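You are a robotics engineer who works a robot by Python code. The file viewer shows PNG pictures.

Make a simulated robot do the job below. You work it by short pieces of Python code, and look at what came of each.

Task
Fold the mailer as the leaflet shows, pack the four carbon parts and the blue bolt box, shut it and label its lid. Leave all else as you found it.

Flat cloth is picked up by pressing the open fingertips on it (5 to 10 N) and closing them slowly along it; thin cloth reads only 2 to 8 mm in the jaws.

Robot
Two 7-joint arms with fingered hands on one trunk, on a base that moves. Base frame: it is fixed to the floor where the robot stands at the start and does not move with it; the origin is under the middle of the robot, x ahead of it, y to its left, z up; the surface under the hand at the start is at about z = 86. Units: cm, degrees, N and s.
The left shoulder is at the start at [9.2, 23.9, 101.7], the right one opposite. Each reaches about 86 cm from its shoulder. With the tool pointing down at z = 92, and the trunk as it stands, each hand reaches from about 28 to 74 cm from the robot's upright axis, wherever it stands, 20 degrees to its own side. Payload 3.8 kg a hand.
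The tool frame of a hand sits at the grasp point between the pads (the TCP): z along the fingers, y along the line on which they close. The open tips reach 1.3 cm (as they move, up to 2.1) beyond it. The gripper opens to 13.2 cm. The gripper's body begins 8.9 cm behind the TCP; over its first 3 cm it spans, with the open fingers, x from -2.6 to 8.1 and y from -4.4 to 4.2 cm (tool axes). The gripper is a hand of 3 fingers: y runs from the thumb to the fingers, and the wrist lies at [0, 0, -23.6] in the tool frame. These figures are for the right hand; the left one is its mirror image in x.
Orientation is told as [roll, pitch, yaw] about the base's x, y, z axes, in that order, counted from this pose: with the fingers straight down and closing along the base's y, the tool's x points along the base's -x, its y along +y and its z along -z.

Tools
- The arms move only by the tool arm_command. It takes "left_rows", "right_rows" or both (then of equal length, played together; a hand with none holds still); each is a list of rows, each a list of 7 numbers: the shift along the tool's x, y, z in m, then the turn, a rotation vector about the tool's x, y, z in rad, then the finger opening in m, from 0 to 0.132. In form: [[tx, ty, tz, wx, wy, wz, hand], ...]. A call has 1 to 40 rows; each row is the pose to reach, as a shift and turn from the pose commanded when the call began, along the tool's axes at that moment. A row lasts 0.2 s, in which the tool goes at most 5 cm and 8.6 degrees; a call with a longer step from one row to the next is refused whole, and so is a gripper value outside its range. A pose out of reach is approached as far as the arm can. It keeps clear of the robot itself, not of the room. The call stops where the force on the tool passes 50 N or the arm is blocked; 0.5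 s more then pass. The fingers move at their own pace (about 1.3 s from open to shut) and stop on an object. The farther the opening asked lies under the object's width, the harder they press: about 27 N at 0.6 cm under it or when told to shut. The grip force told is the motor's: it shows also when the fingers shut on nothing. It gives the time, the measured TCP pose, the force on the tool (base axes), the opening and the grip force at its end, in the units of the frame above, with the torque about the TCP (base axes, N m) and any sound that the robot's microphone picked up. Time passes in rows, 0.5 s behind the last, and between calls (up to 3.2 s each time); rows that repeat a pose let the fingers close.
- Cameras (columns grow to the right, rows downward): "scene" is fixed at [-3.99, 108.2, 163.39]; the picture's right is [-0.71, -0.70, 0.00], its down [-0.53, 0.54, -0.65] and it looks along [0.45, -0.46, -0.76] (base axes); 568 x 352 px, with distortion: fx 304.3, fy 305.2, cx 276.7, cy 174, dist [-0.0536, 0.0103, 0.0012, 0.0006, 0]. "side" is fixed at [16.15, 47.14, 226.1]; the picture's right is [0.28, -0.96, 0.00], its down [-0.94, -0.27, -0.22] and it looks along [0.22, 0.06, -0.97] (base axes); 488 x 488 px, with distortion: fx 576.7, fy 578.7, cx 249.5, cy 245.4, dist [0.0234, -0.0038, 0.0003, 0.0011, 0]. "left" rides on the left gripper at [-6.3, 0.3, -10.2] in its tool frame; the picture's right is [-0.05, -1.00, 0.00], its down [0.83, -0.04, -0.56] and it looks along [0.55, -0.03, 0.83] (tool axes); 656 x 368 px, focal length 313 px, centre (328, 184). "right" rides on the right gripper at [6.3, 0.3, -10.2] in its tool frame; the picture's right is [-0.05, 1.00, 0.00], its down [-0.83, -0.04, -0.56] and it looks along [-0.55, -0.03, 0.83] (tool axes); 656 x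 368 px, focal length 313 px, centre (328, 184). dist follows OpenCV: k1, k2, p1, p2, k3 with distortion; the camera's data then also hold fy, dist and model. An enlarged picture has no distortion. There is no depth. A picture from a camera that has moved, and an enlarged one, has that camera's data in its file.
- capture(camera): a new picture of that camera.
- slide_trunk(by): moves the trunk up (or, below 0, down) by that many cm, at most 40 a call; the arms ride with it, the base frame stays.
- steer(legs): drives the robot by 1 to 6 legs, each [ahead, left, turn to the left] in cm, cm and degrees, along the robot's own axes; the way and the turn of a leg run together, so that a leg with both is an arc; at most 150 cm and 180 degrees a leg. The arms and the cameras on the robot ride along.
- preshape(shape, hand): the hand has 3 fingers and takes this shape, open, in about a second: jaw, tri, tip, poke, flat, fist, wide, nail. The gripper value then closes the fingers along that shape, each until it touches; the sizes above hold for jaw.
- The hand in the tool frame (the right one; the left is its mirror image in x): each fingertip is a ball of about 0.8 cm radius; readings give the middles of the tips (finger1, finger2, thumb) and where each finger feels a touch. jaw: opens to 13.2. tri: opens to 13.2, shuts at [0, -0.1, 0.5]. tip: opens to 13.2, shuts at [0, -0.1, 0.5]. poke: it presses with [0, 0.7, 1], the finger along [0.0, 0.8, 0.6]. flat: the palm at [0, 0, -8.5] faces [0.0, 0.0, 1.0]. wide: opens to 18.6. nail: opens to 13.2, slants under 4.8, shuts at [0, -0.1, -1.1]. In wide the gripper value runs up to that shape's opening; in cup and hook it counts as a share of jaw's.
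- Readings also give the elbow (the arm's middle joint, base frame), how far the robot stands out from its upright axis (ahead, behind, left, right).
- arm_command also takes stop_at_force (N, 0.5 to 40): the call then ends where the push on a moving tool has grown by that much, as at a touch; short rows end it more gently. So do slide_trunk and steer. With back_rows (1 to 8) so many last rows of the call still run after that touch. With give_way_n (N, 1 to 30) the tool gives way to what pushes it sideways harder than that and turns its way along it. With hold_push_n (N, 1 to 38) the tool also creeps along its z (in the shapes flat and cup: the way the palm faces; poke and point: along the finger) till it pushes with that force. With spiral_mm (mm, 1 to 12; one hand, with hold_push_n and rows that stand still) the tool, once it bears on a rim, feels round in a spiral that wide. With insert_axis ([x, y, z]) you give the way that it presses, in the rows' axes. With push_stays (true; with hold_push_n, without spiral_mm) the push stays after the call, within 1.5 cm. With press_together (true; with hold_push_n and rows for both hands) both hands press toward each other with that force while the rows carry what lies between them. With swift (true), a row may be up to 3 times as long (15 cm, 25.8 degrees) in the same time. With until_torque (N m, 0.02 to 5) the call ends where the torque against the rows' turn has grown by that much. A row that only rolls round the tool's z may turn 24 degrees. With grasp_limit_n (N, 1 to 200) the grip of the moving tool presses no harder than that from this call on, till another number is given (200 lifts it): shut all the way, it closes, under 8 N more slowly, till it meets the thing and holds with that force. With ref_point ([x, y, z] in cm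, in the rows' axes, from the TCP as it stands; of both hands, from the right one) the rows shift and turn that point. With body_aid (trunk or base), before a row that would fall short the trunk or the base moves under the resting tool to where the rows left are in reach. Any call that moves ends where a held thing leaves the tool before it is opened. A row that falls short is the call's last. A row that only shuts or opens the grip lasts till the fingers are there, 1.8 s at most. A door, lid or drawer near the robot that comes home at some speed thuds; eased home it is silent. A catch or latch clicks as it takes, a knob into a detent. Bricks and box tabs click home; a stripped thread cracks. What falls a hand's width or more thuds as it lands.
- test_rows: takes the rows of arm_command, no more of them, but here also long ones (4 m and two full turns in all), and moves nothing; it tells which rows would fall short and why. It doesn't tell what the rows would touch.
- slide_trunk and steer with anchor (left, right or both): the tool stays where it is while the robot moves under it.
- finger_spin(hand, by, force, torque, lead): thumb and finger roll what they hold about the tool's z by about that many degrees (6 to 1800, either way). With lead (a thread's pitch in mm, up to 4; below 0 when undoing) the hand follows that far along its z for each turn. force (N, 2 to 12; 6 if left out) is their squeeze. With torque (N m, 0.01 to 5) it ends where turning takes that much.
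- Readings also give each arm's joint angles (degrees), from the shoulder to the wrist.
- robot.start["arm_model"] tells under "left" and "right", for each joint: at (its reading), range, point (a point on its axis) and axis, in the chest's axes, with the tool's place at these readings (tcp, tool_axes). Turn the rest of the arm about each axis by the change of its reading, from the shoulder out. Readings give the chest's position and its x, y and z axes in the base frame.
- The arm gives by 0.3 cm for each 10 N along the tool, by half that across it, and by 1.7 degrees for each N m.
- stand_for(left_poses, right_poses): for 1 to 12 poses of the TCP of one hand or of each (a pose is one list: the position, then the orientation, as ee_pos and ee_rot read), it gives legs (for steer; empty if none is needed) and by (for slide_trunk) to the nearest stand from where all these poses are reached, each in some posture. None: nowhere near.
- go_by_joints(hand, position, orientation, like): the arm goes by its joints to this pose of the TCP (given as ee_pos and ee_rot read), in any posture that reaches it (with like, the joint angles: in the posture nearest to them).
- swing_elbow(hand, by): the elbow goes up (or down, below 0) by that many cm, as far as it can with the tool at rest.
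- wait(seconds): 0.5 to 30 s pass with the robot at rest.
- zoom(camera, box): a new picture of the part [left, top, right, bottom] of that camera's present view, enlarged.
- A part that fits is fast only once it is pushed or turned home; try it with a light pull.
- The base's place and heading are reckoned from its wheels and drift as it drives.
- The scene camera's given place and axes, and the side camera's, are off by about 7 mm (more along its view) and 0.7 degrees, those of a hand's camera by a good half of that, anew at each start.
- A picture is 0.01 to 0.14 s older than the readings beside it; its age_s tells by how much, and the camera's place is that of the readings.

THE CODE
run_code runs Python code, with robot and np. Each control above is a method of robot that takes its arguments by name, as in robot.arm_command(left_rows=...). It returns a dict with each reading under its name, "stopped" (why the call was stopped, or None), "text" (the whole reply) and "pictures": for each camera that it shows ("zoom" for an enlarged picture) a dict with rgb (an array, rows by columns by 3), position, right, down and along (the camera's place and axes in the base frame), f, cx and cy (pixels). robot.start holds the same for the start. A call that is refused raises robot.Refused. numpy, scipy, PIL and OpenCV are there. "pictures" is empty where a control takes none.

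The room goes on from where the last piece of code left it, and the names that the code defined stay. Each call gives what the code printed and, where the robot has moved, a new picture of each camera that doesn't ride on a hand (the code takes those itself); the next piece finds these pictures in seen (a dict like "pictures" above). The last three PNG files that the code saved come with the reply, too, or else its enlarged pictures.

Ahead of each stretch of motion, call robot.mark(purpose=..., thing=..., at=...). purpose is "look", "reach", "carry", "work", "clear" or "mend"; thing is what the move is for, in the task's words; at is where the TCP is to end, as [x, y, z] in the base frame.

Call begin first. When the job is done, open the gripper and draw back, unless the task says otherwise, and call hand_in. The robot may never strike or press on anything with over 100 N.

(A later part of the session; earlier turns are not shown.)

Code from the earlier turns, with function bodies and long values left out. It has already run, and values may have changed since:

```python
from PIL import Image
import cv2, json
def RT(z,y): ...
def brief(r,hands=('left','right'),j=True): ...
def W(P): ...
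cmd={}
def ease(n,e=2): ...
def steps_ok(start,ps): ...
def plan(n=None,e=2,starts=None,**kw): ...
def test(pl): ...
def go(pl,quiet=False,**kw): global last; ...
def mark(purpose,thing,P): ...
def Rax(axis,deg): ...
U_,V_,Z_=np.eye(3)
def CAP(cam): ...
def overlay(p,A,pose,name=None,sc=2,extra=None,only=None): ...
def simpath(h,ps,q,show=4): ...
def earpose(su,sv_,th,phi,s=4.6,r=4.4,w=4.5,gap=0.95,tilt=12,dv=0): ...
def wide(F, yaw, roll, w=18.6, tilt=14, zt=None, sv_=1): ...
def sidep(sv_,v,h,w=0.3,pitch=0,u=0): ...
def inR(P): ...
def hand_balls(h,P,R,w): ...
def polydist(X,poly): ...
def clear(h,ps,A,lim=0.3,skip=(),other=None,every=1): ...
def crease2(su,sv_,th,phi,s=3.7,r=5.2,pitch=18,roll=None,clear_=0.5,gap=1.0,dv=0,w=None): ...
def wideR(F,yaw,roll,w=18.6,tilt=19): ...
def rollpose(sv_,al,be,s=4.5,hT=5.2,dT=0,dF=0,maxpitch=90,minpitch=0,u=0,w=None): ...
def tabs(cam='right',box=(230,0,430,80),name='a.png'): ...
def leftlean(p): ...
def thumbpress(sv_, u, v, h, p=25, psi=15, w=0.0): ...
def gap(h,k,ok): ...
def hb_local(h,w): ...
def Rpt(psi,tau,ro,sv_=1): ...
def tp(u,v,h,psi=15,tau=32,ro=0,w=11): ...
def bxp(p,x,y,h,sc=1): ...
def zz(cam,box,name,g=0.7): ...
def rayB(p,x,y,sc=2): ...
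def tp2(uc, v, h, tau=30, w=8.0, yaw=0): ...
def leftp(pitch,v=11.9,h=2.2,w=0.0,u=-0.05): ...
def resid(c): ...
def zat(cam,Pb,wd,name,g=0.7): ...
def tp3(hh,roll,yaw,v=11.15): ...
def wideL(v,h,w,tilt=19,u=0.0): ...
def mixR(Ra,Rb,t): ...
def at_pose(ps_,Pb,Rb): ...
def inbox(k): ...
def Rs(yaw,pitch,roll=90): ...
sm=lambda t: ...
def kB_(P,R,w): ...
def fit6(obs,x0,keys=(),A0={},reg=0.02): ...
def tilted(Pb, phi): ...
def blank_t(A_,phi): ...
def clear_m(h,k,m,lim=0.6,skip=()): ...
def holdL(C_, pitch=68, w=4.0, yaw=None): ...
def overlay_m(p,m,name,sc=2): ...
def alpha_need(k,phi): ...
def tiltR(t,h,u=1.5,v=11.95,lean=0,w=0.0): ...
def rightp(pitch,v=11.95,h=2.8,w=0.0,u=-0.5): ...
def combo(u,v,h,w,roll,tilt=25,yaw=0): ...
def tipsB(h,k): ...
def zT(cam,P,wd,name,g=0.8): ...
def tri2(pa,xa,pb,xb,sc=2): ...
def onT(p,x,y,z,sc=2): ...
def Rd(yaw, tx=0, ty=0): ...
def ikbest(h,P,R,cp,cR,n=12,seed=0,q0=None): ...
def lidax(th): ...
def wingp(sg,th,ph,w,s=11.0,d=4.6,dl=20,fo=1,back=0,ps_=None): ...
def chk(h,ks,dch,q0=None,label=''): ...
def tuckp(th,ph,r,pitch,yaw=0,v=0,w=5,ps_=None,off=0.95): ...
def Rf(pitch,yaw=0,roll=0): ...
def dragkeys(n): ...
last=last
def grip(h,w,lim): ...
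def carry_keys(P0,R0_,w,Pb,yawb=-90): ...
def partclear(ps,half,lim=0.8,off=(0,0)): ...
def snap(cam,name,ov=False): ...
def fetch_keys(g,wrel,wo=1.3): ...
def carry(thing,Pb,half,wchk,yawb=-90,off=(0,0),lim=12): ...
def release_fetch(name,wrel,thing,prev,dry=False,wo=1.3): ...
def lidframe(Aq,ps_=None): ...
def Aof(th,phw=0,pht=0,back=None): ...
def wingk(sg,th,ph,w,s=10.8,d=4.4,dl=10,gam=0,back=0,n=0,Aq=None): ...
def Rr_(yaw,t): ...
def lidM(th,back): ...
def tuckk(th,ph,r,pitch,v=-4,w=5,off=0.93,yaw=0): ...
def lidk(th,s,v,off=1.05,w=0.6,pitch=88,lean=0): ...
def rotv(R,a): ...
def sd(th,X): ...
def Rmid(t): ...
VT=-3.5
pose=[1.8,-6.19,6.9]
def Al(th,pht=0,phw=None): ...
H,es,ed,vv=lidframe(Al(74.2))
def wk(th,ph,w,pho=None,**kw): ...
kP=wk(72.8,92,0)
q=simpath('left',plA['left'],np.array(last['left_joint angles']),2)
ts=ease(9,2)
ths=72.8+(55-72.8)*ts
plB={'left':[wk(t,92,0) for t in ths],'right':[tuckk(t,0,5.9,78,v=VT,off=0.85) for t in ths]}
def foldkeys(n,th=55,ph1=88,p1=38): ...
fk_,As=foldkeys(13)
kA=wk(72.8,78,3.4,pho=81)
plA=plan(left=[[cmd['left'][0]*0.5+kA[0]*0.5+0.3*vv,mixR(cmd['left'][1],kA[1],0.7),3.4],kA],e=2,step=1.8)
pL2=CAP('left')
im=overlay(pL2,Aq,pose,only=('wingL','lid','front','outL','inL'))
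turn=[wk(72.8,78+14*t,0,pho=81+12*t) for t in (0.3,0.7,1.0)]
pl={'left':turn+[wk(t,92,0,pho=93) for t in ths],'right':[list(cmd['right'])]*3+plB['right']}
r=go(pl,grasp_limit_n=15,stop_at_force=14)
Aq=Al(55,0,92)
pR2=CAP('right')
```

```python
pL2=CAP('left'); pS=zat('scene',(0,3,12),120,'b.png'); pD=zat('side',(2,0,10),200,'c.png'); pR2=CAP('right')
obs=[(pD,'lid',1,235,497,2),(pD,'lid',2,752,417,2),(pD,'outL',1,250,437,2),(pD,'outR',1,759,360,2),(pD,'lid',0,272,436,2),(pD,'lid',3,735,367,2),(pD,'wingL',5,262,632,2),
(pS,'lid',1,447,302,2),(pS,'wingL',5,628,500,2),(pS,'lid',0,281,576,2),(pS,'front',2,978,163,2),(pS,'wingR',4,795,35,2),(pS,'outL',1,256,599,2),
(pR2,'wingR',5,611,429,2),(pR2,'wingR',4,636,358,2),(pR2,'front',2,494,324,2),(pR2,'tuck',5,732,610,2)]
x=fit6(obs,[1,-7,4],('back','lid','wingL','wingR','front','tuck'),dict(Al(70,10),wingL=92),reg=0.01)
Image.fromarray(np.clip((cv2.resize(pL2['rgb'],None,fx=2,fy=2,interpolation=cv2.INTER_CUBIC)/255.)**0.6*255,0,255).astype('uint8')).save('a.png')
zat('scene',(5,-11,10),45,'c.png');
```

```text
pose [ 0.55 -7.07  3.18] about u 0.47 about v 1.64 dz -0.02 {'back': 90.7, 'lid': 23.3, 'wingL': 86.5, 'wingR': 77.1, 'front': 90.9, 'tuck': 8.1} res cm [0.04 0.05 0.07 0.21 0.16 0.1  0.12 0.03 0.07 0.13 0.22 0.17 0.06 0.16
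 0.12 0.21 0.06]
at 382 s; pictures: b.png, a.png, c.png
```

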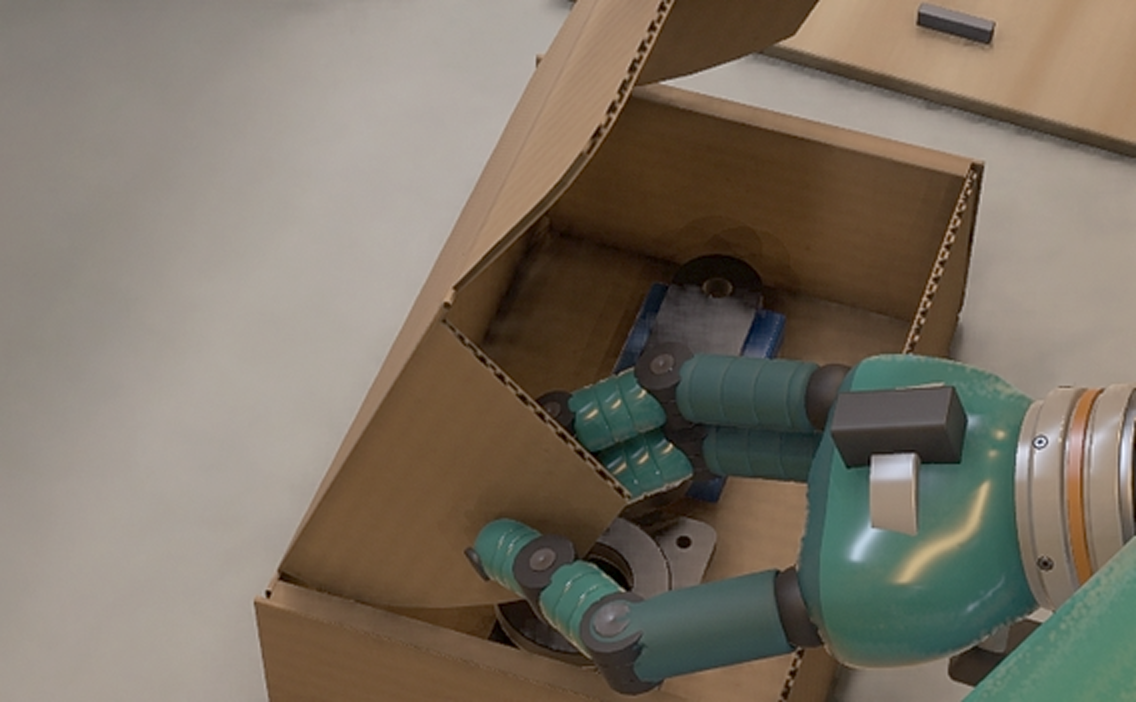

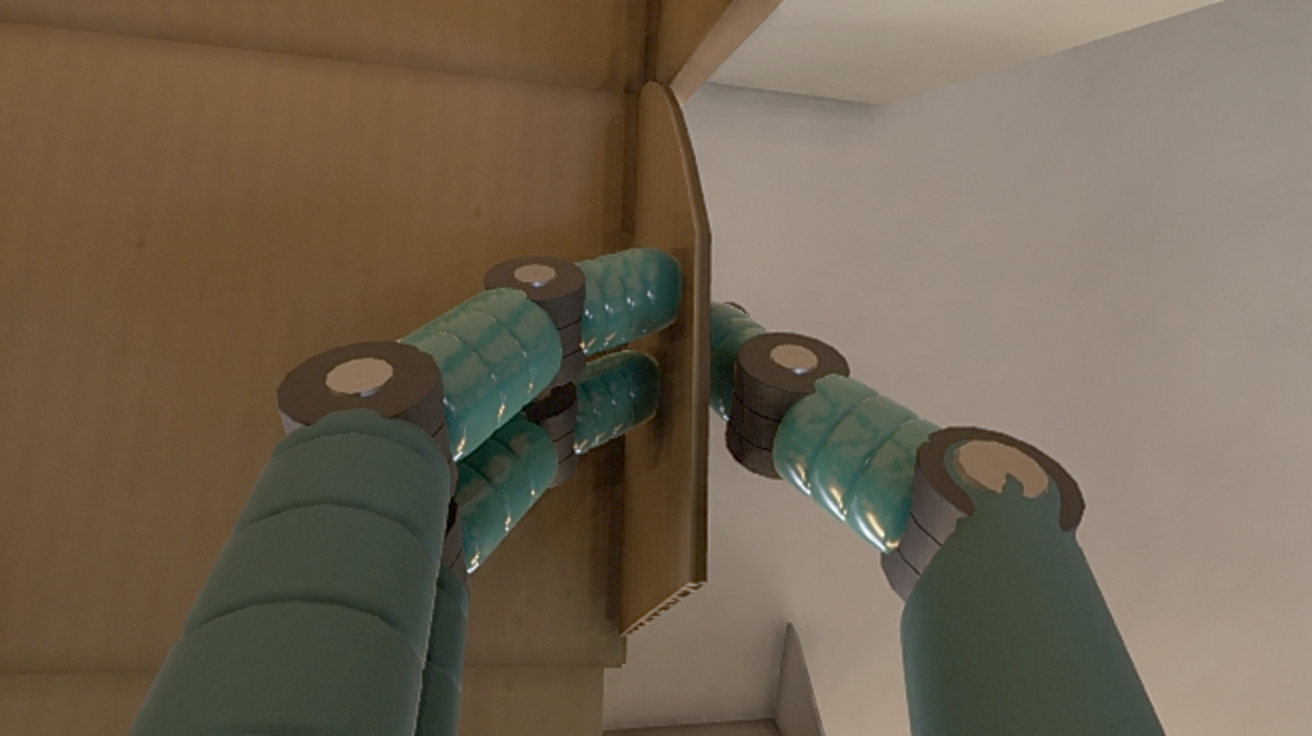

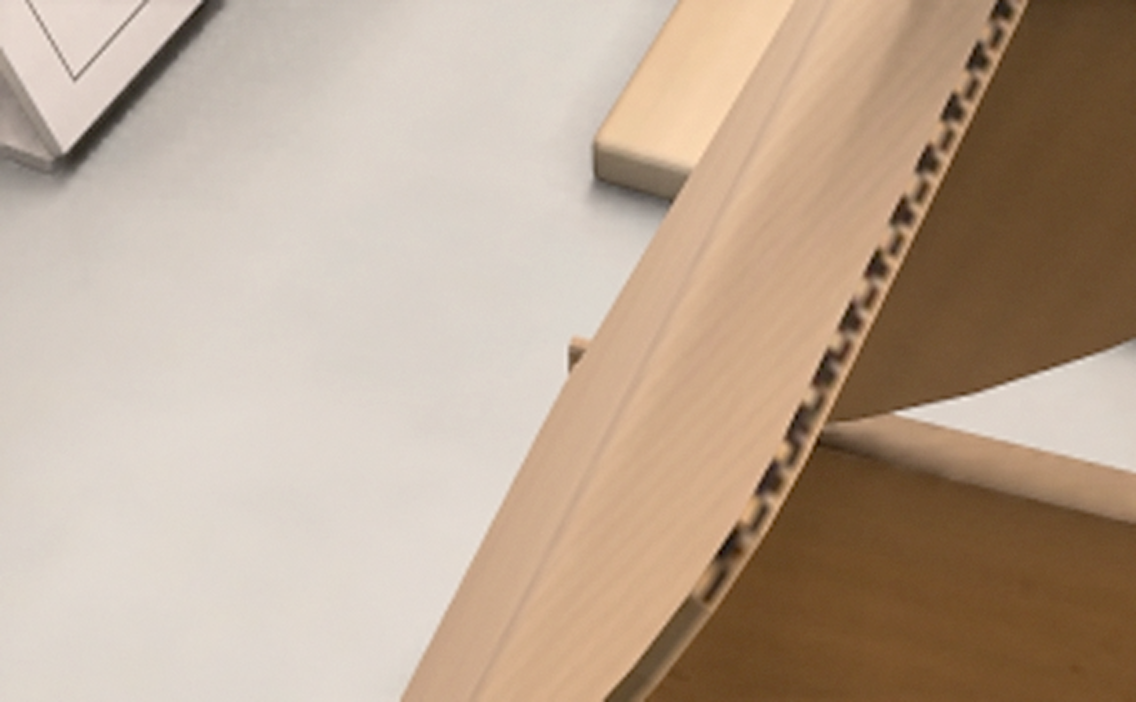

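```python
x=fit6(obs,[0.7,-7,3.2],('back','lid','wingL','wingR','front','tuck'),dict(Al(70,10),wingL=92),reg=1)
pose=[round(float(v),2) for v in x[:3]]; th0=180-x[6]-x[7]; print(pose,th0)
def Ax(th,wl,wr,pt=0): return dict(Al(th,pt),wingL=wl,wingR=wr)
print('L pinch in lid frame',sd(th0,cmd['left'][0]+cmd['left'][1]@np.array([0,0,.4])))
Rp=Rax(Z_,pose[2])@Rax(U_,30)@RT((np.cos(np.radians(80)),0,-np.sin(np.radians(80))),(1,0,0)); print(Rp.round(2))
def pushk(th,ph,off=0.95,s=10.8,d=5.0,w=5):
    H,es,ed,vv=lidframe(Al(th)); p=np.radians(ph); ew=-vv*np.cos(p)+ed*np.sin(p); nw=-vv*np.sin(p)-ed*np.cos(p)
    X=H+s*es-11.15*vv+d*ew+off*nw
    return [X-Rp@np.array([1.2,w/2+0.8,0.5]),Rp,w]
H,es,ed,vv=lidframe(Al(th0)); PR,RR,_=cmd['right']
kq=pushk(th0,77,off=1.8)
ksR=[[PR-1.6*ed-1.0*vv,RR,5],[PR-2.0*ed-8*vv,mixR(RR,Rp,0.25),5],[PR-1.2*ed-12.2*vv-3*es,mixR(RR,Rp,0.6),5],[kq[0]+2.5*es-0.8*vv,Rp,5],kq]
plR=plan(right=ksR,e=2,step=2.8); clear('right',plR['right'],Ax(th0,87,77,2),lim=0.7,other=cmd['left'])
push=[pushk(th0,ph,off=o) for ph,o in ((77,1.1),(82,0.95),(88,0.95),(92,0.95),(93,0.95))]
print(len(plR['right']),steps_ok(plR['right'][-1],push))
M0=lidM(th0,90.4); ts=ease(6,2); low={'left':[],'right':[]}; As=[]
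for t in ts:
    th=th0+(55-th0)*t; D=lidM(th,90.4)@np.linalg.inv(M0); As.append(Ax(th,88,93)); P,R,w=cmd['left']
    low['left'].append([D[:3,:3]@P+D[:3,3],D[:3,:3]@R,0]); low['right'].append(pushk(th,93))
clear('right',low['right'],As,lim=0.7,skip=('wingR',)); clear('left',low['left'],As,lim=0.9,skip=('wingL',))
simpath('left',low['left'],np.array(last['left_joint angles']),5); simpath('right',plR['right']+push+low['right'],np.array(last['right_joint angles']),5)
n1=len(plR['right'])+len(push)
r=test({'left':[cmd['left']]*n1+low['left'],'right':plR['right']+push+low['right']})
```

```text
pose [ 0.72 -7.14  3.18] about u 0.01 about v 0.04 dz -0.01 {'back': 90.4, 'lid': 22.1, 'wingL': 86.8, 'wingR': 78.9, 'front': 91.3, 'tuck': 8.9} res cm [0.1  0.14 0.07 0.19 0.14 0.1  0.14 0.03 0.1  0.21 0.26 0.16 0.14 0.2
 0.11 0.17 0.09]
[0.72, -7.14, 3.18] 67.48884674765796
L pinch in lid frame [ 8.23  4.88 11.64]
[[-0.05  0.99  0.15]
 [ 0.86 -0.03  0.5 ]
 [ 0.5   0.15 -0.85]]
right 0 [-2.5 -3.3 27. ] ['tuck/f1tip 0.2']
11 True
0 [-0.3  4.4 99.7] [ 128.   50. -104.  134.   31. -101.   37.] 0.0 elbow [-17.  27. 122.]
5 [-1.2  4.4 98. ] [ 129.   41. -117.  134.   20. -112.   51.] 0.0 elbow [-16.  22. 121.]
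0 [ -1.6 -10.6 113.3] [140.  50. -79.  82. 108. -96.  57.] 0.0 elbow [-21. -36. 129.]
5 [  0.4 -22.1 111. ] [125.  71. -70.  88. 113. -89.  46.] 0.0 elbow [-24. -48. 123.]
10 [ -2.2 -22.4 101.6] [ 97.  79. -53. 103. 113. -74.  48.] 0.0 elbow [-27. -54. 115.]
15 [ -2.9 -20.2 101.4] [ 98.  77. -54. 105. 111. -73.  52.] 0.0 elbow [-26. -53. 115.]
20 [ -4.3 -20.3  99.5] [ 95.  78. -53. 110. 109. -71.  53.] 0.0 elbow [-27. -54. 114.]
21 [ -4.4 -20.3  99.3] [ 94.  78. -53. 110. 109. -70.  53.] 0.0 elbow [-27. -54. 114.]
22 rows: every row is in reach
left fingertips at the last pose, as now bent (base frame): [[31.1, 74.9, 96.6], [31.5, 75.1, 99.0], [30.5, 76.3, 97.8]]
right fingertips at the last pose, as now bent (base frame): [[39.3, 53.3, 100.0], [40.2, 51.5, 98.8], [33.5, 50.0, 98.5]]
at 382 s; pictures: scene, side
```

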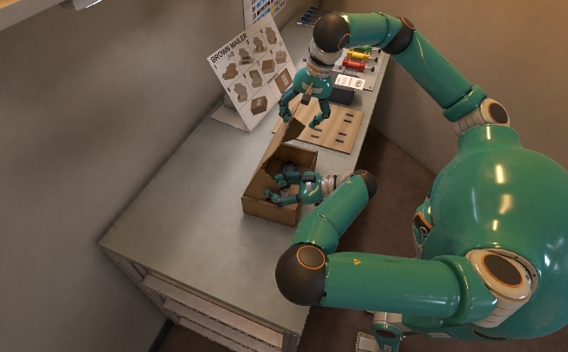

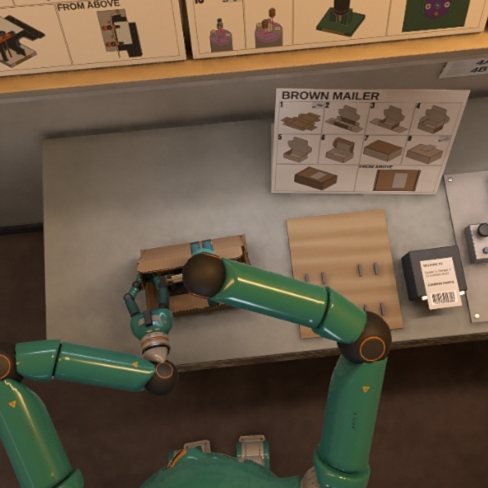

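```python
mark('mend','mailer',push[-1][0]); r=go({'right':plR['right']+push})
pR2=CAP('right'); overlay(pR2,Ax(th0,87,92),pose,'a.png',only=('wingR','lid','front','outR','inR','tuck')); pS=zat('scene',(0,0,12),120,'b.png'); pD=zat('side',(2,0,10),200,'c.png')
```

```text
t 386.0 stopped: None
left B [ -0.05   4.6  100.09] rot [5.0, 69.7, -143.6] F [-0.7, 0.1, 2.4] T [-0.03, 0.06, -0.02] w 0.01 gf 15.2 ('q', [116.4, 52.1, -91.1, 133.1, 26.4, -106.3, 27.0])
right B [ -3.11 -20.33 101.27] rot [9.9, 29.4, -64.7] F [1.9, -3.0, 0.3] T [-0.01, 0.01, -0.09] w 4.96 gf 0.0 ('q', [105.5, 79.4, -63.9, 105.7, 114.3, -69.0, 50.0])
  > left_touch: [[-1.01, -0.02, 0.51], [1.23, 0.21, 0.57], [0.03, -0.29, 0.3]]
  > right_touch: [[1.63, 3.28, 1.47], -, -]
  > right joints allow a turn about the tool's z of: [130.0, -220.0]
at 386 s; pictures: scene, side, a.png, b.png, c.png
```

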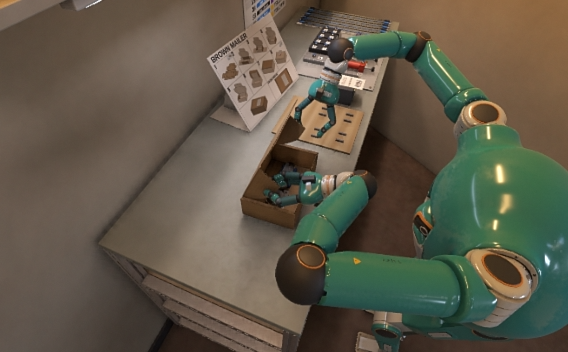

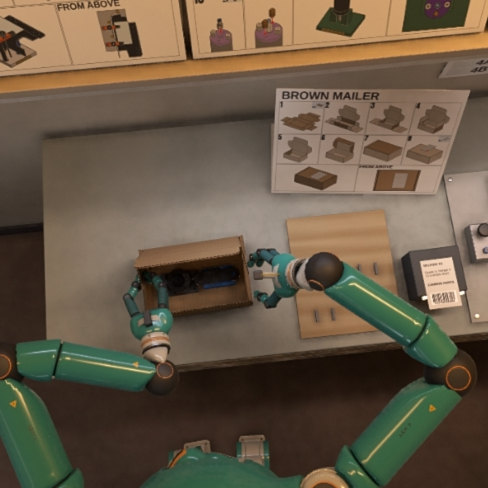

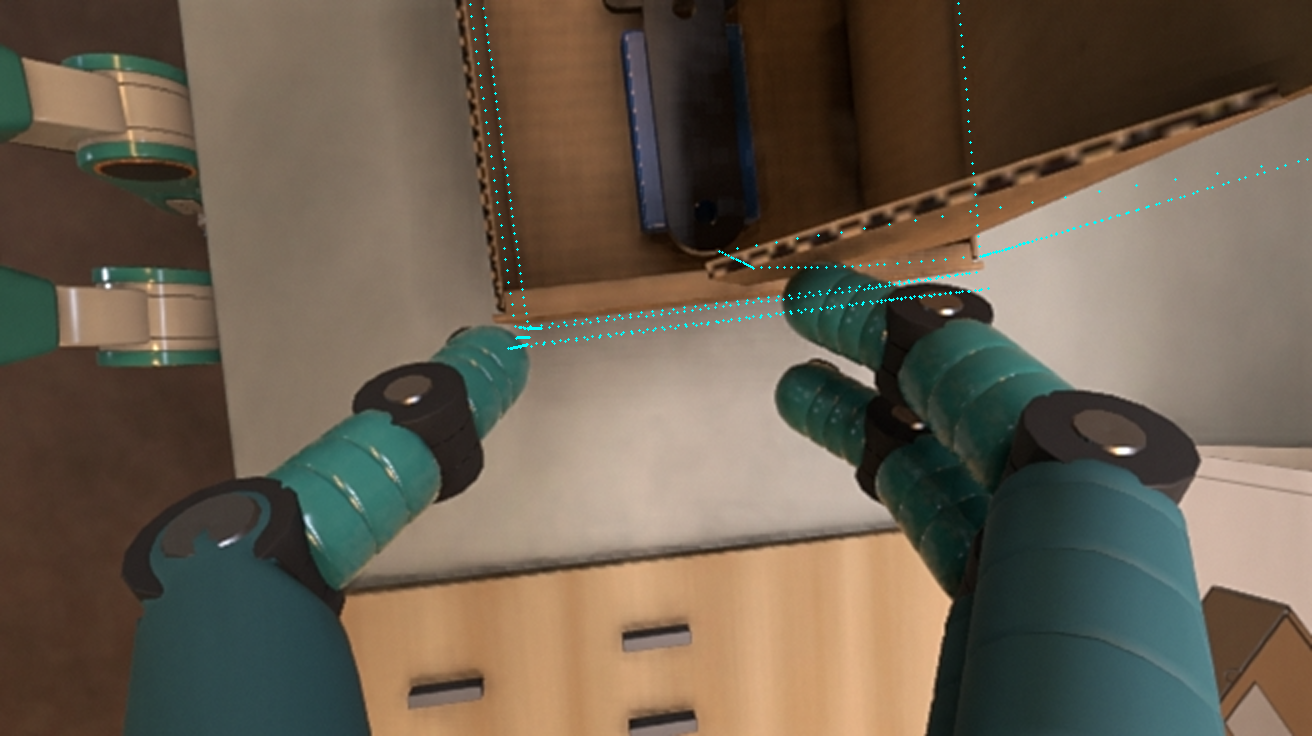

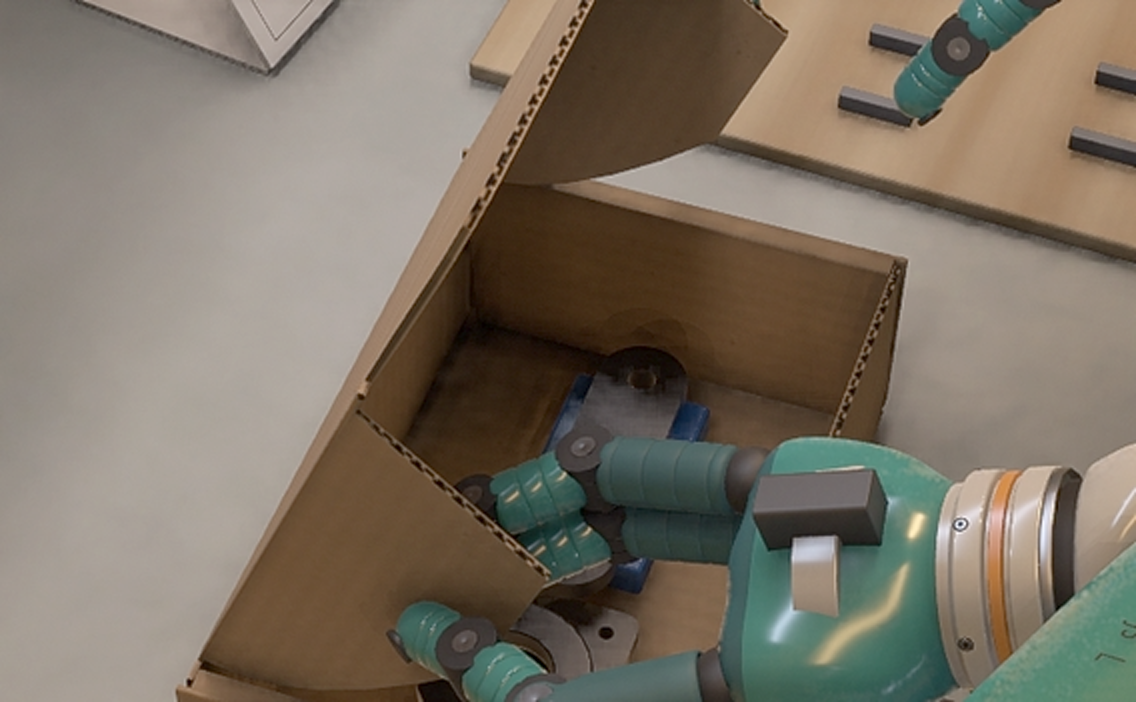

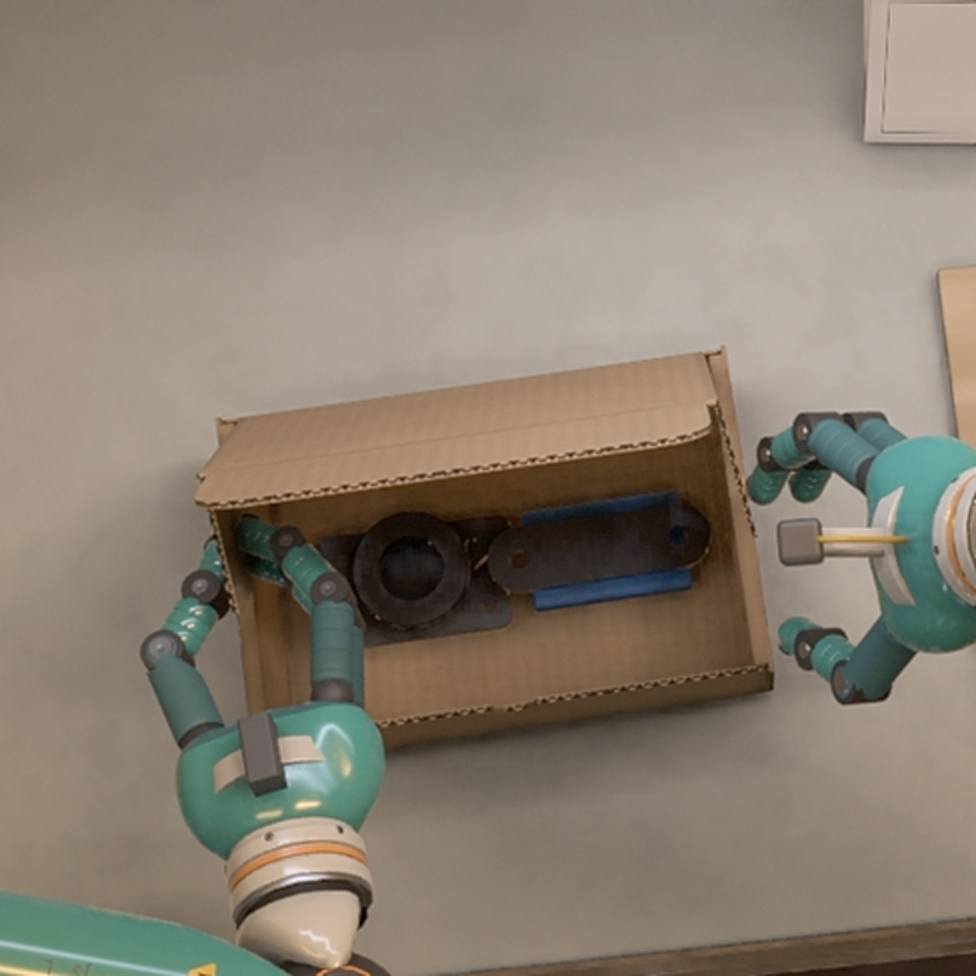

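```python
obs=[(pD,'lid',1,197,477,2),(pD,'lid',2,718,402,2),(pD,'outL',1,217,419,2),(pD,'outR',1,724,347,2),(pD,'lid',0,238,420,2),(pD,'lid',3,703,353,2),(pD,'wingL',5,235,610,2),(pD,'wingR',5,752,533,2),(pD,'front',2,768,666,2),
(pR2,'wingR',5,708,272,2),(pR2,'wingR',6,1278,97,2),(pR2,'lid',3,972,240,2),(pR2,'front',2,503,310,2),(pR2,'outR',1,981,264,2),
(pS,'lid',1,362,393,2),(pS,'wingL',5,548,578,2),(pS,'wingR',5,785,33,2),(pS,'wingR',4,717,137,2),(pS,'front',2,901,260,2),(pS,'lid',0,203,660,2)]
x=fit6(obs,pose,('back','lid','wingL','wingR','front'),Ax(68,88,85),reg=0.02)
zat('scene',(5,-11,9),40,'a.png'); zz('left',[270,20,410,100],'b.png',0.55); zz('right',[380,90,520,170],'c.png',0.6);
```

```text
pose [ 0.43 -6.54  2.51] about u 0.12 about v 1.03 dz 0.16 {'back': 90.7, 'lid': 22.5, 'wingL': 91.2, 'wingR': 82.3, 'front': 90.7} res cm [0.09 0.23 0.04 0.12 0.1  0.16 0.23 0.24 0.22 0.2  0.29 0.08 0.2  0.39
 0.04 0.08 0.09 0.11 0.1  0.1 ]
at 386 s; pictures: a.png, b.png, c.png
```

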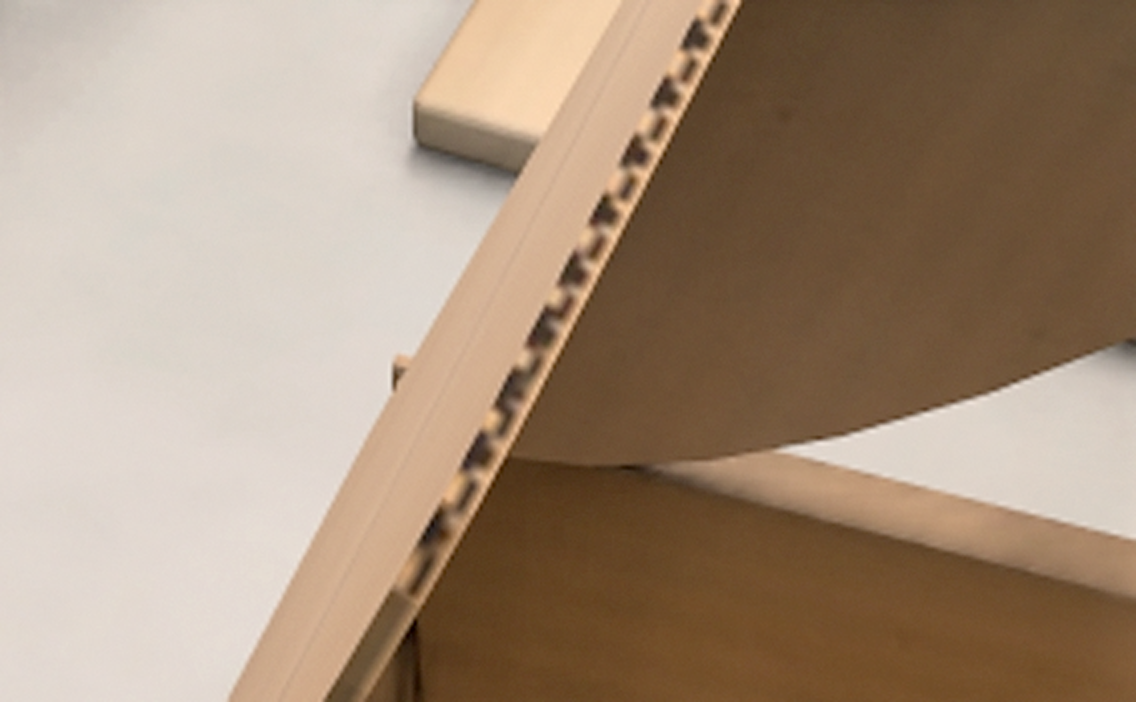

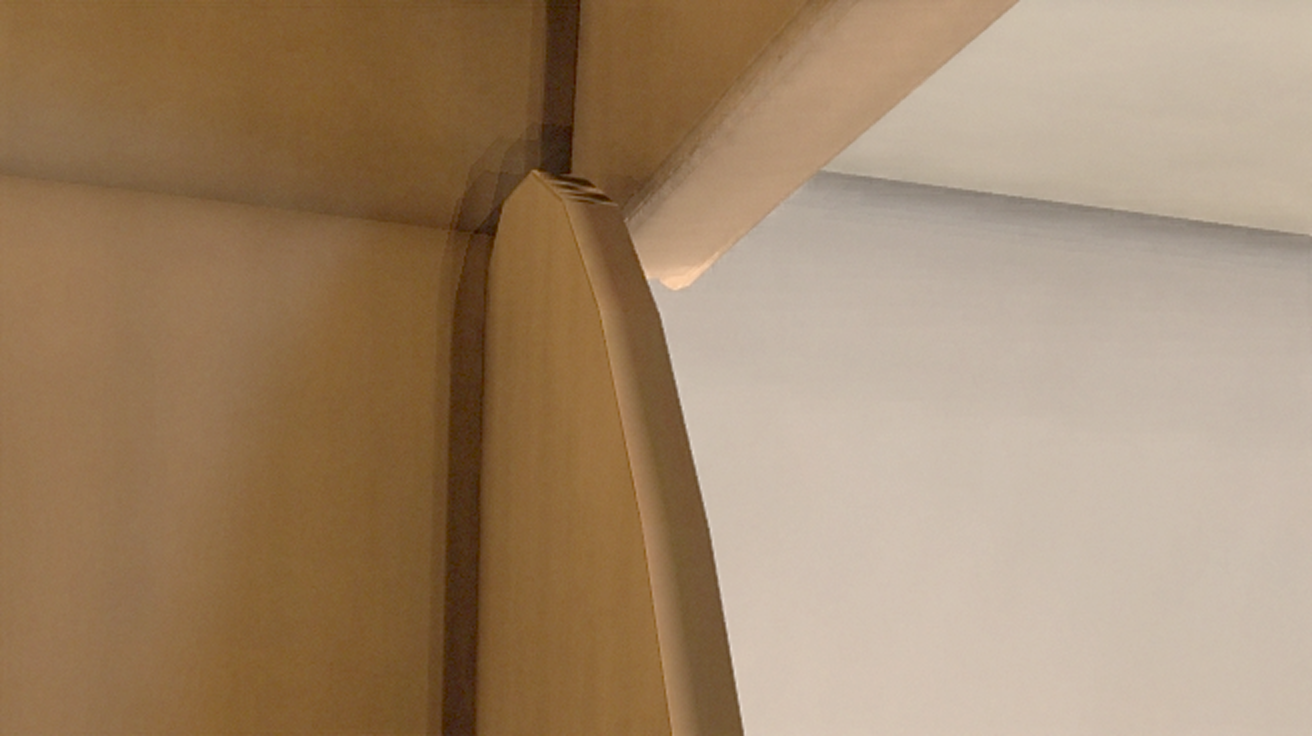

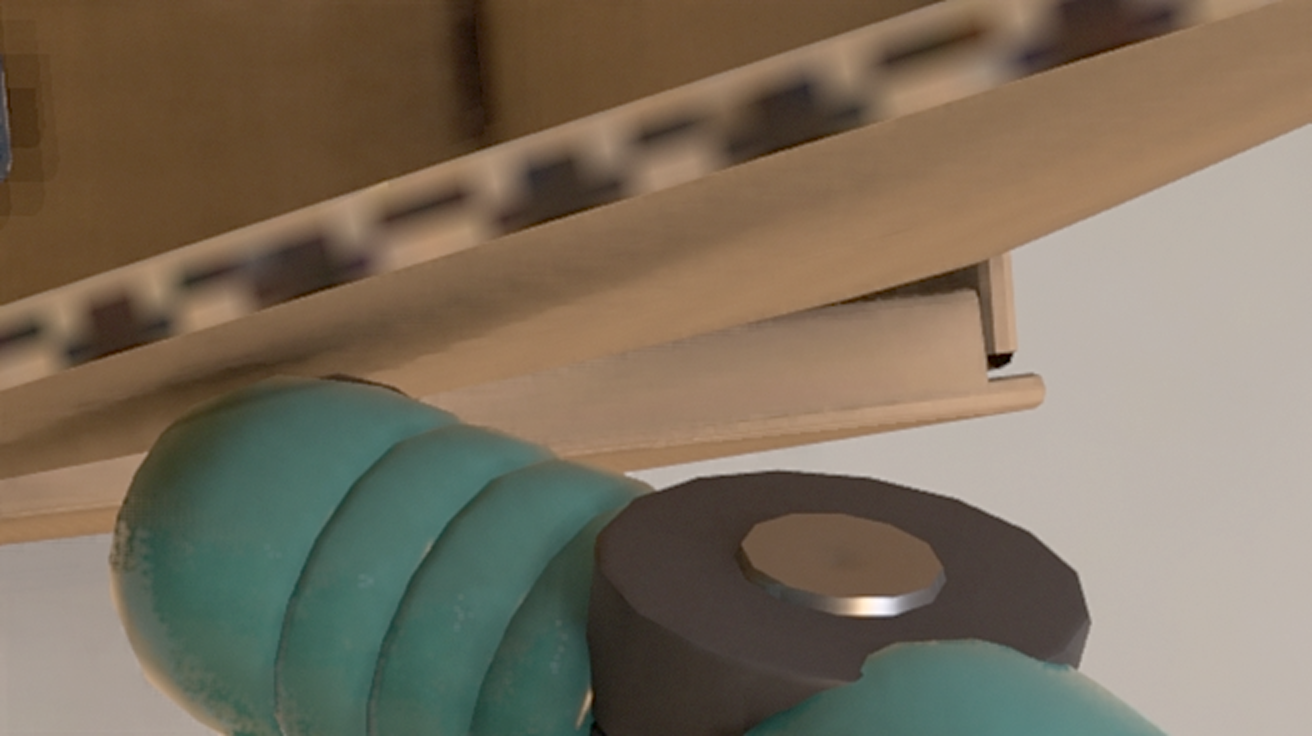

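```python
pose=[0.5,-6.54,2.5]; H,es,ed,vv=lidframe(Al(67.5)); PR,RR,w=cmd['right']
pl={'right':[[PR+t*1.2*vv,RR,w] for t in (0.3,0.7,1.0)]}
mark('mend','mailer',pl['right'][-1][0]); r=go(pl)
pR2=CAP('right'); Image.fromarray(cv2.resize(pR2['rgb'],None,fx=2,fy=2,interpolation=cv2.INTER_CUBIC)).save('a.png'); pS=zat('scene',(0,0,12),120,'b.png'); pD=zat('side',(2,0,10),200,'c.png')
```

```text
t 387.0 stopped: None
left B [-0.08  4.67 99.85] rot [4.9, 69.5, -143.8] F [-0.5, 0.5, -0.3] T [-0.02, 0.03, 0.02] w 0.01 gf 14.5 ('q', [116.3, 52.1, -91.1, 133.1, 26.4, -106.1, 27.0])
right B [ -3.02 -19.17 101.46] rot [9.8, 29.5, -64.5] F [1.3, -2.6, -0.2] T [-0.01, 0.01, -0.06] w 5.04 gf 0.0 ('q', [106.1, 77.7, -64.0, 105.8, 113.4, -68.8, 51.7])
  > left_touch: [[-1.08, -0.06, 0.53], [1.16, 0.09, 0.43], [-0.04, -0.1, 0.34]]
  > right_touch: [[1.54, 3.23, 1.39], -, -]
  > right joints allow a turn about the tool's z of: [120.0, -230.0]
at 387 s; pictures: scene, side, a.png, b.png, c.png
```

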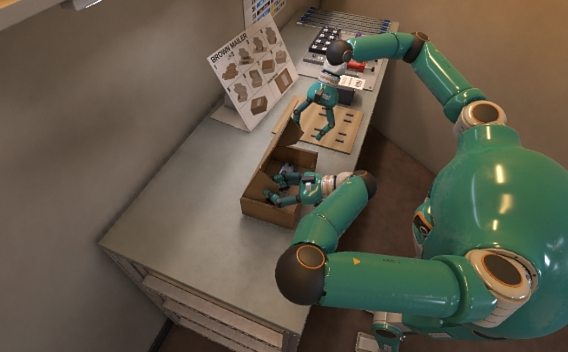

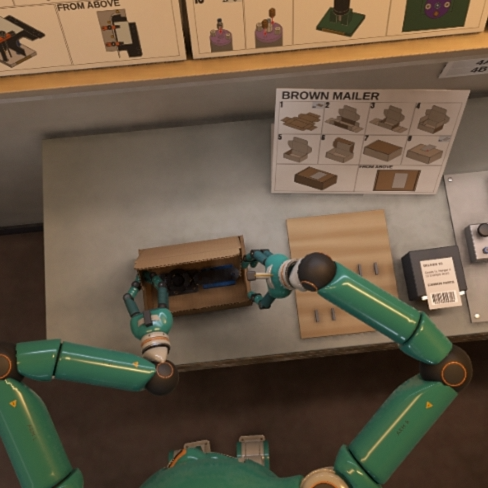

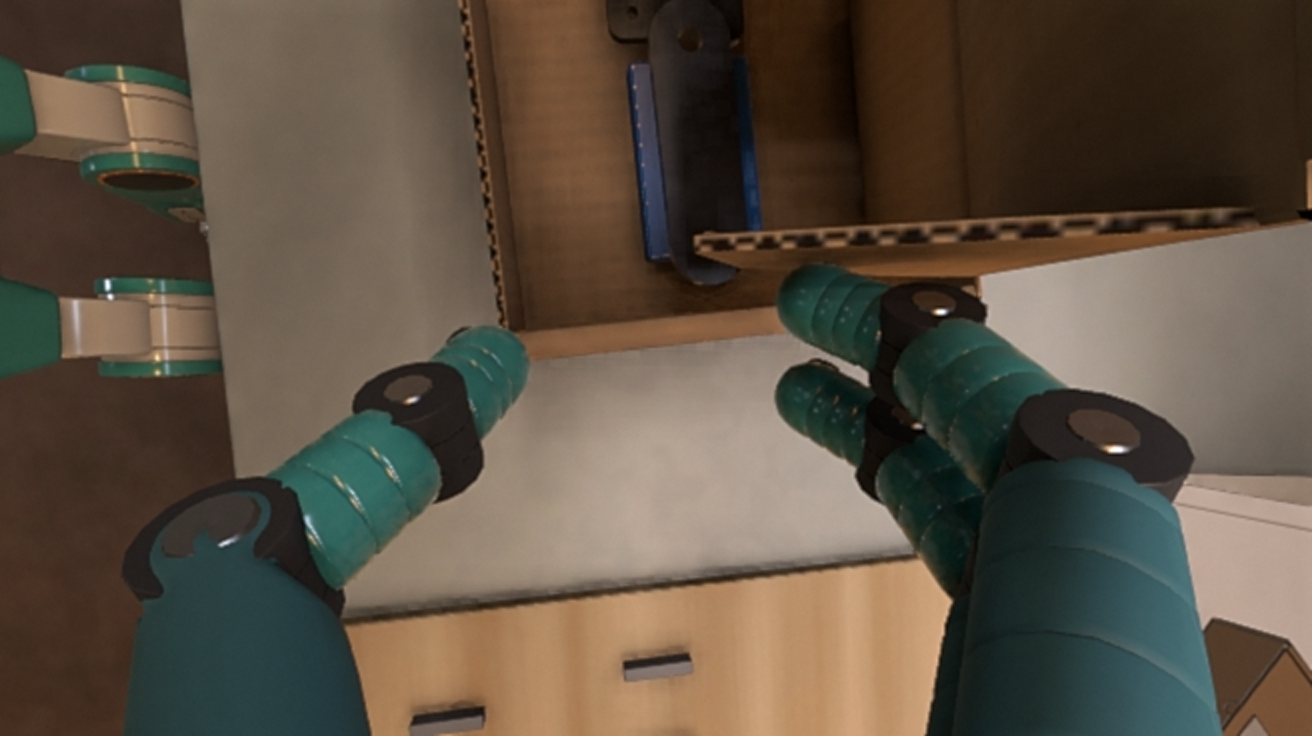

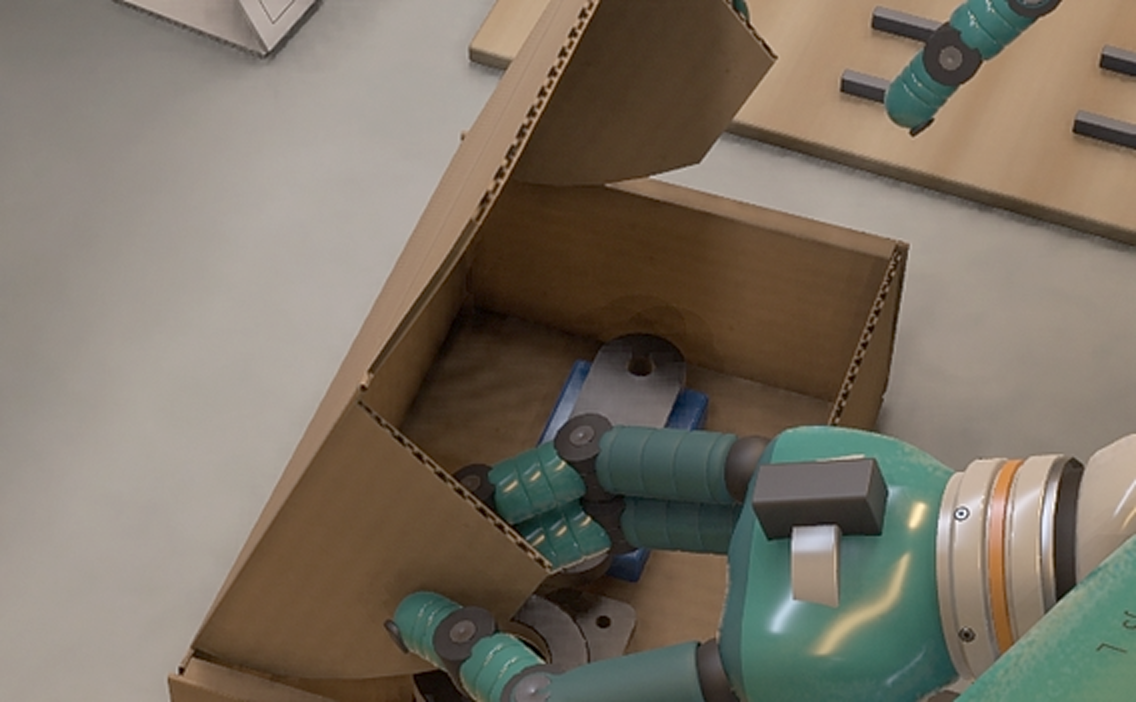

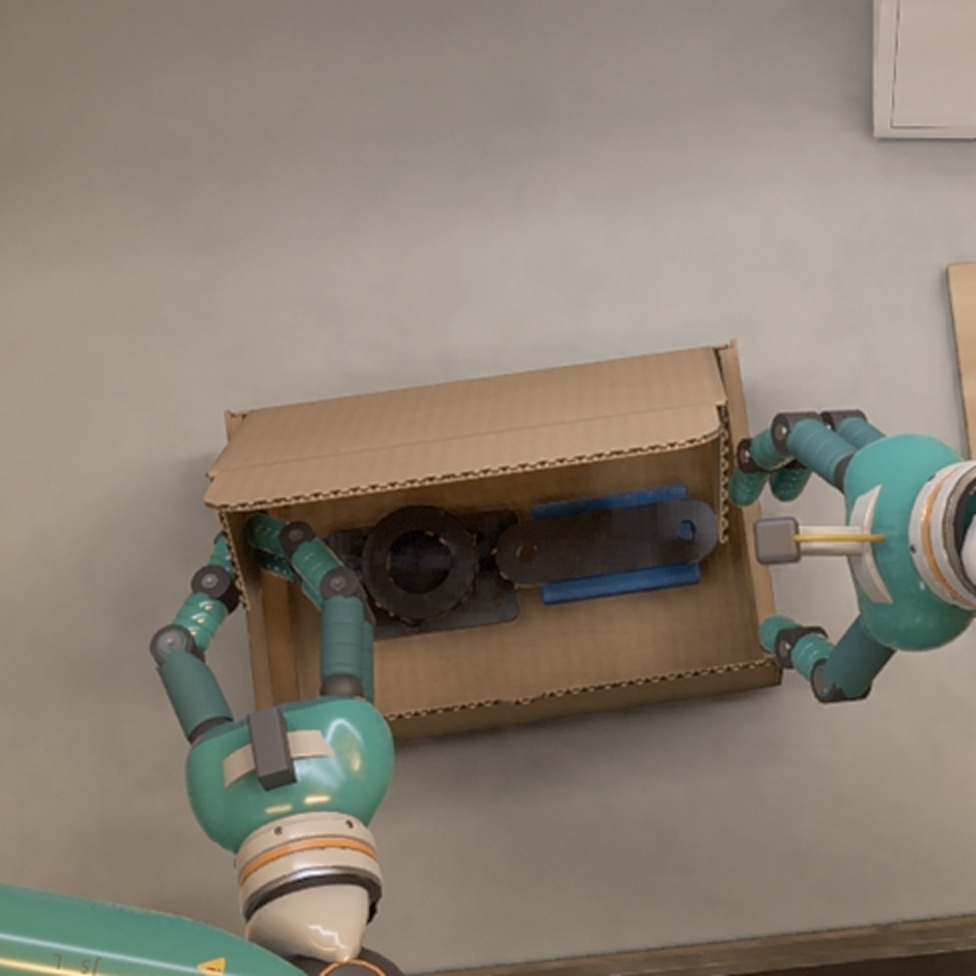

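```python
obs=[(pD,'lid',1,207,475,2),(pD,'lid',2,725,403,2),(pD,'outL',1,226,411,2),(pD,'outR',1,734,341,2),(pD,'lid',0,247,413,2),(pD,'lid',3,713,348,2),(pD,'wingL',5,246,608,2),(pD,'wingR',5,724,540,2),(pD,'front',2,777,660,2),
(pR2,'wingR',5,696,241,2),(pR2,'wingR',6,1255,217,2),(pR2,'lid',3,978,278,2),(pR2,'front',2,505,335,2),
(pS,'lid',1,366,385,2),(pS,'wingL',5,549,570,2),(pS,'wingR',5,775,58,2),(pS,'wingR',4,700,162,2),(pS,'front',2,903,244,2),(pS,'lid',0,194,649,2)]
x=fit6(obs,pose,('back','lid','wingL','wingR','front'),Ax(67,92,95),reg=0.3)
pose=[round(float(v),2) for v in x[:3]]; th0=180-x[6]-x[7]; print(pose,th0)
M0=lidM(th0,90.4); ts=ease(6,2); low={'left':[],'right':[]}; As=[]
PR,RR,w=cmd['right']; f=np.array([1.2,3.3,0.5]); XR=PR+RR@f
for t in ts:
    th=th0+(54-th0)*t; D=lidM(th,90.4)@np.linalg.inv(M0); As.append(Ax(th,x[8],x[9])); P,R,_=cmd['left']
    low['left'].append([D[:3,:3]@P+D[:3,3],D[:3,:3]@R,0]); low['right'].append([D[:3,:3]@XR+D[:3,3]-RR@f,RR,w])
clear('right',low['right'],As,lim=0.7,skip=('wingR',)); clear('left',low['left'],As,lim=0.9,skip=('wingL',))
r=test(low)
if 'every row is in reach' in r['text']:
    mark('work','mailer',low['left'][-1][0]); r=go(low,grasp_limit_n=15)
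    pR2=CAP('right'); overlay(pR2,As[-1],pose,'a.png',only=('wingR','lid','front','outR','inR','tuck')); pS=zat('scene',(0,0,12),120,'b.png'); pD=zat('side',(2,0,10),200,'c.png')
```

```text
pose [ 0.61 -6.56  2.28] about u -0.06 about v 0.24 dz 0.03 {'back': 90.3, 'lid': 23.2, 'wingL': 91.6, 'wingR': 97.2, 'front': 90.6} res cm [0.1  0.11 0.05 0.09 0.17 0.15 0.16 0.17 0.24 0.19 0.2  0.18 0.61 0.06
 0.05 0.07 0.05 0.19 0.1 ]
[0.61, -6.56, 2.28] 66.48349004445849
6 rows: every row is in reach
left fingertips at the last pose, as now bent (base frame): [[31.2, 74.9, 96.6], [31.4, 75.0, 99.0], [30.5, 76.3, 97.7]]
right fingertips at the last pose, as now bent (base frame): [[38.7, 54.4, 100.0], [39.6, 52.6, 98.9], [33.0, 51.1, 98.5]]
t 388.7 stopped: None
left B [-1.02  4.51 97.89] rot [20.6, 81.7, -128.8] F [-0.8, 0.5, 1.9] T [-0.05, 0.04, -0.04] w 0.0 gf 14.9 ('q', [117.0, 45.1, -106.1, 133.4, 10.8, -115.0, 38.2])
right B [ -4.46 -19.09  99.47] rot [9.8, 29.5, -64.5] F [0.5, -1.0, -1.1] T [-0.01, 0.0, -0.06] w 5.03 gf 0.1 ('q', [103.5, 79.6, -64.3, 110.5, 111.7, -65.6, 53.3])
  > left_touch: [[-1.07, -0.04, 0.46], [1.25, 0.05, 0.51], [0.06, -0.19, 0.36]]
  > right_touch: [[1.68, 3.41, 1.55], -, -]
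  > left joints allow a turn about the tool's z of: [260.0, -130.0]
  > right joints allow a turn about the tool's z of: [120.0, -230.0]
at 389 s; pictures: scene, side, a.png, b.png, c.png
```

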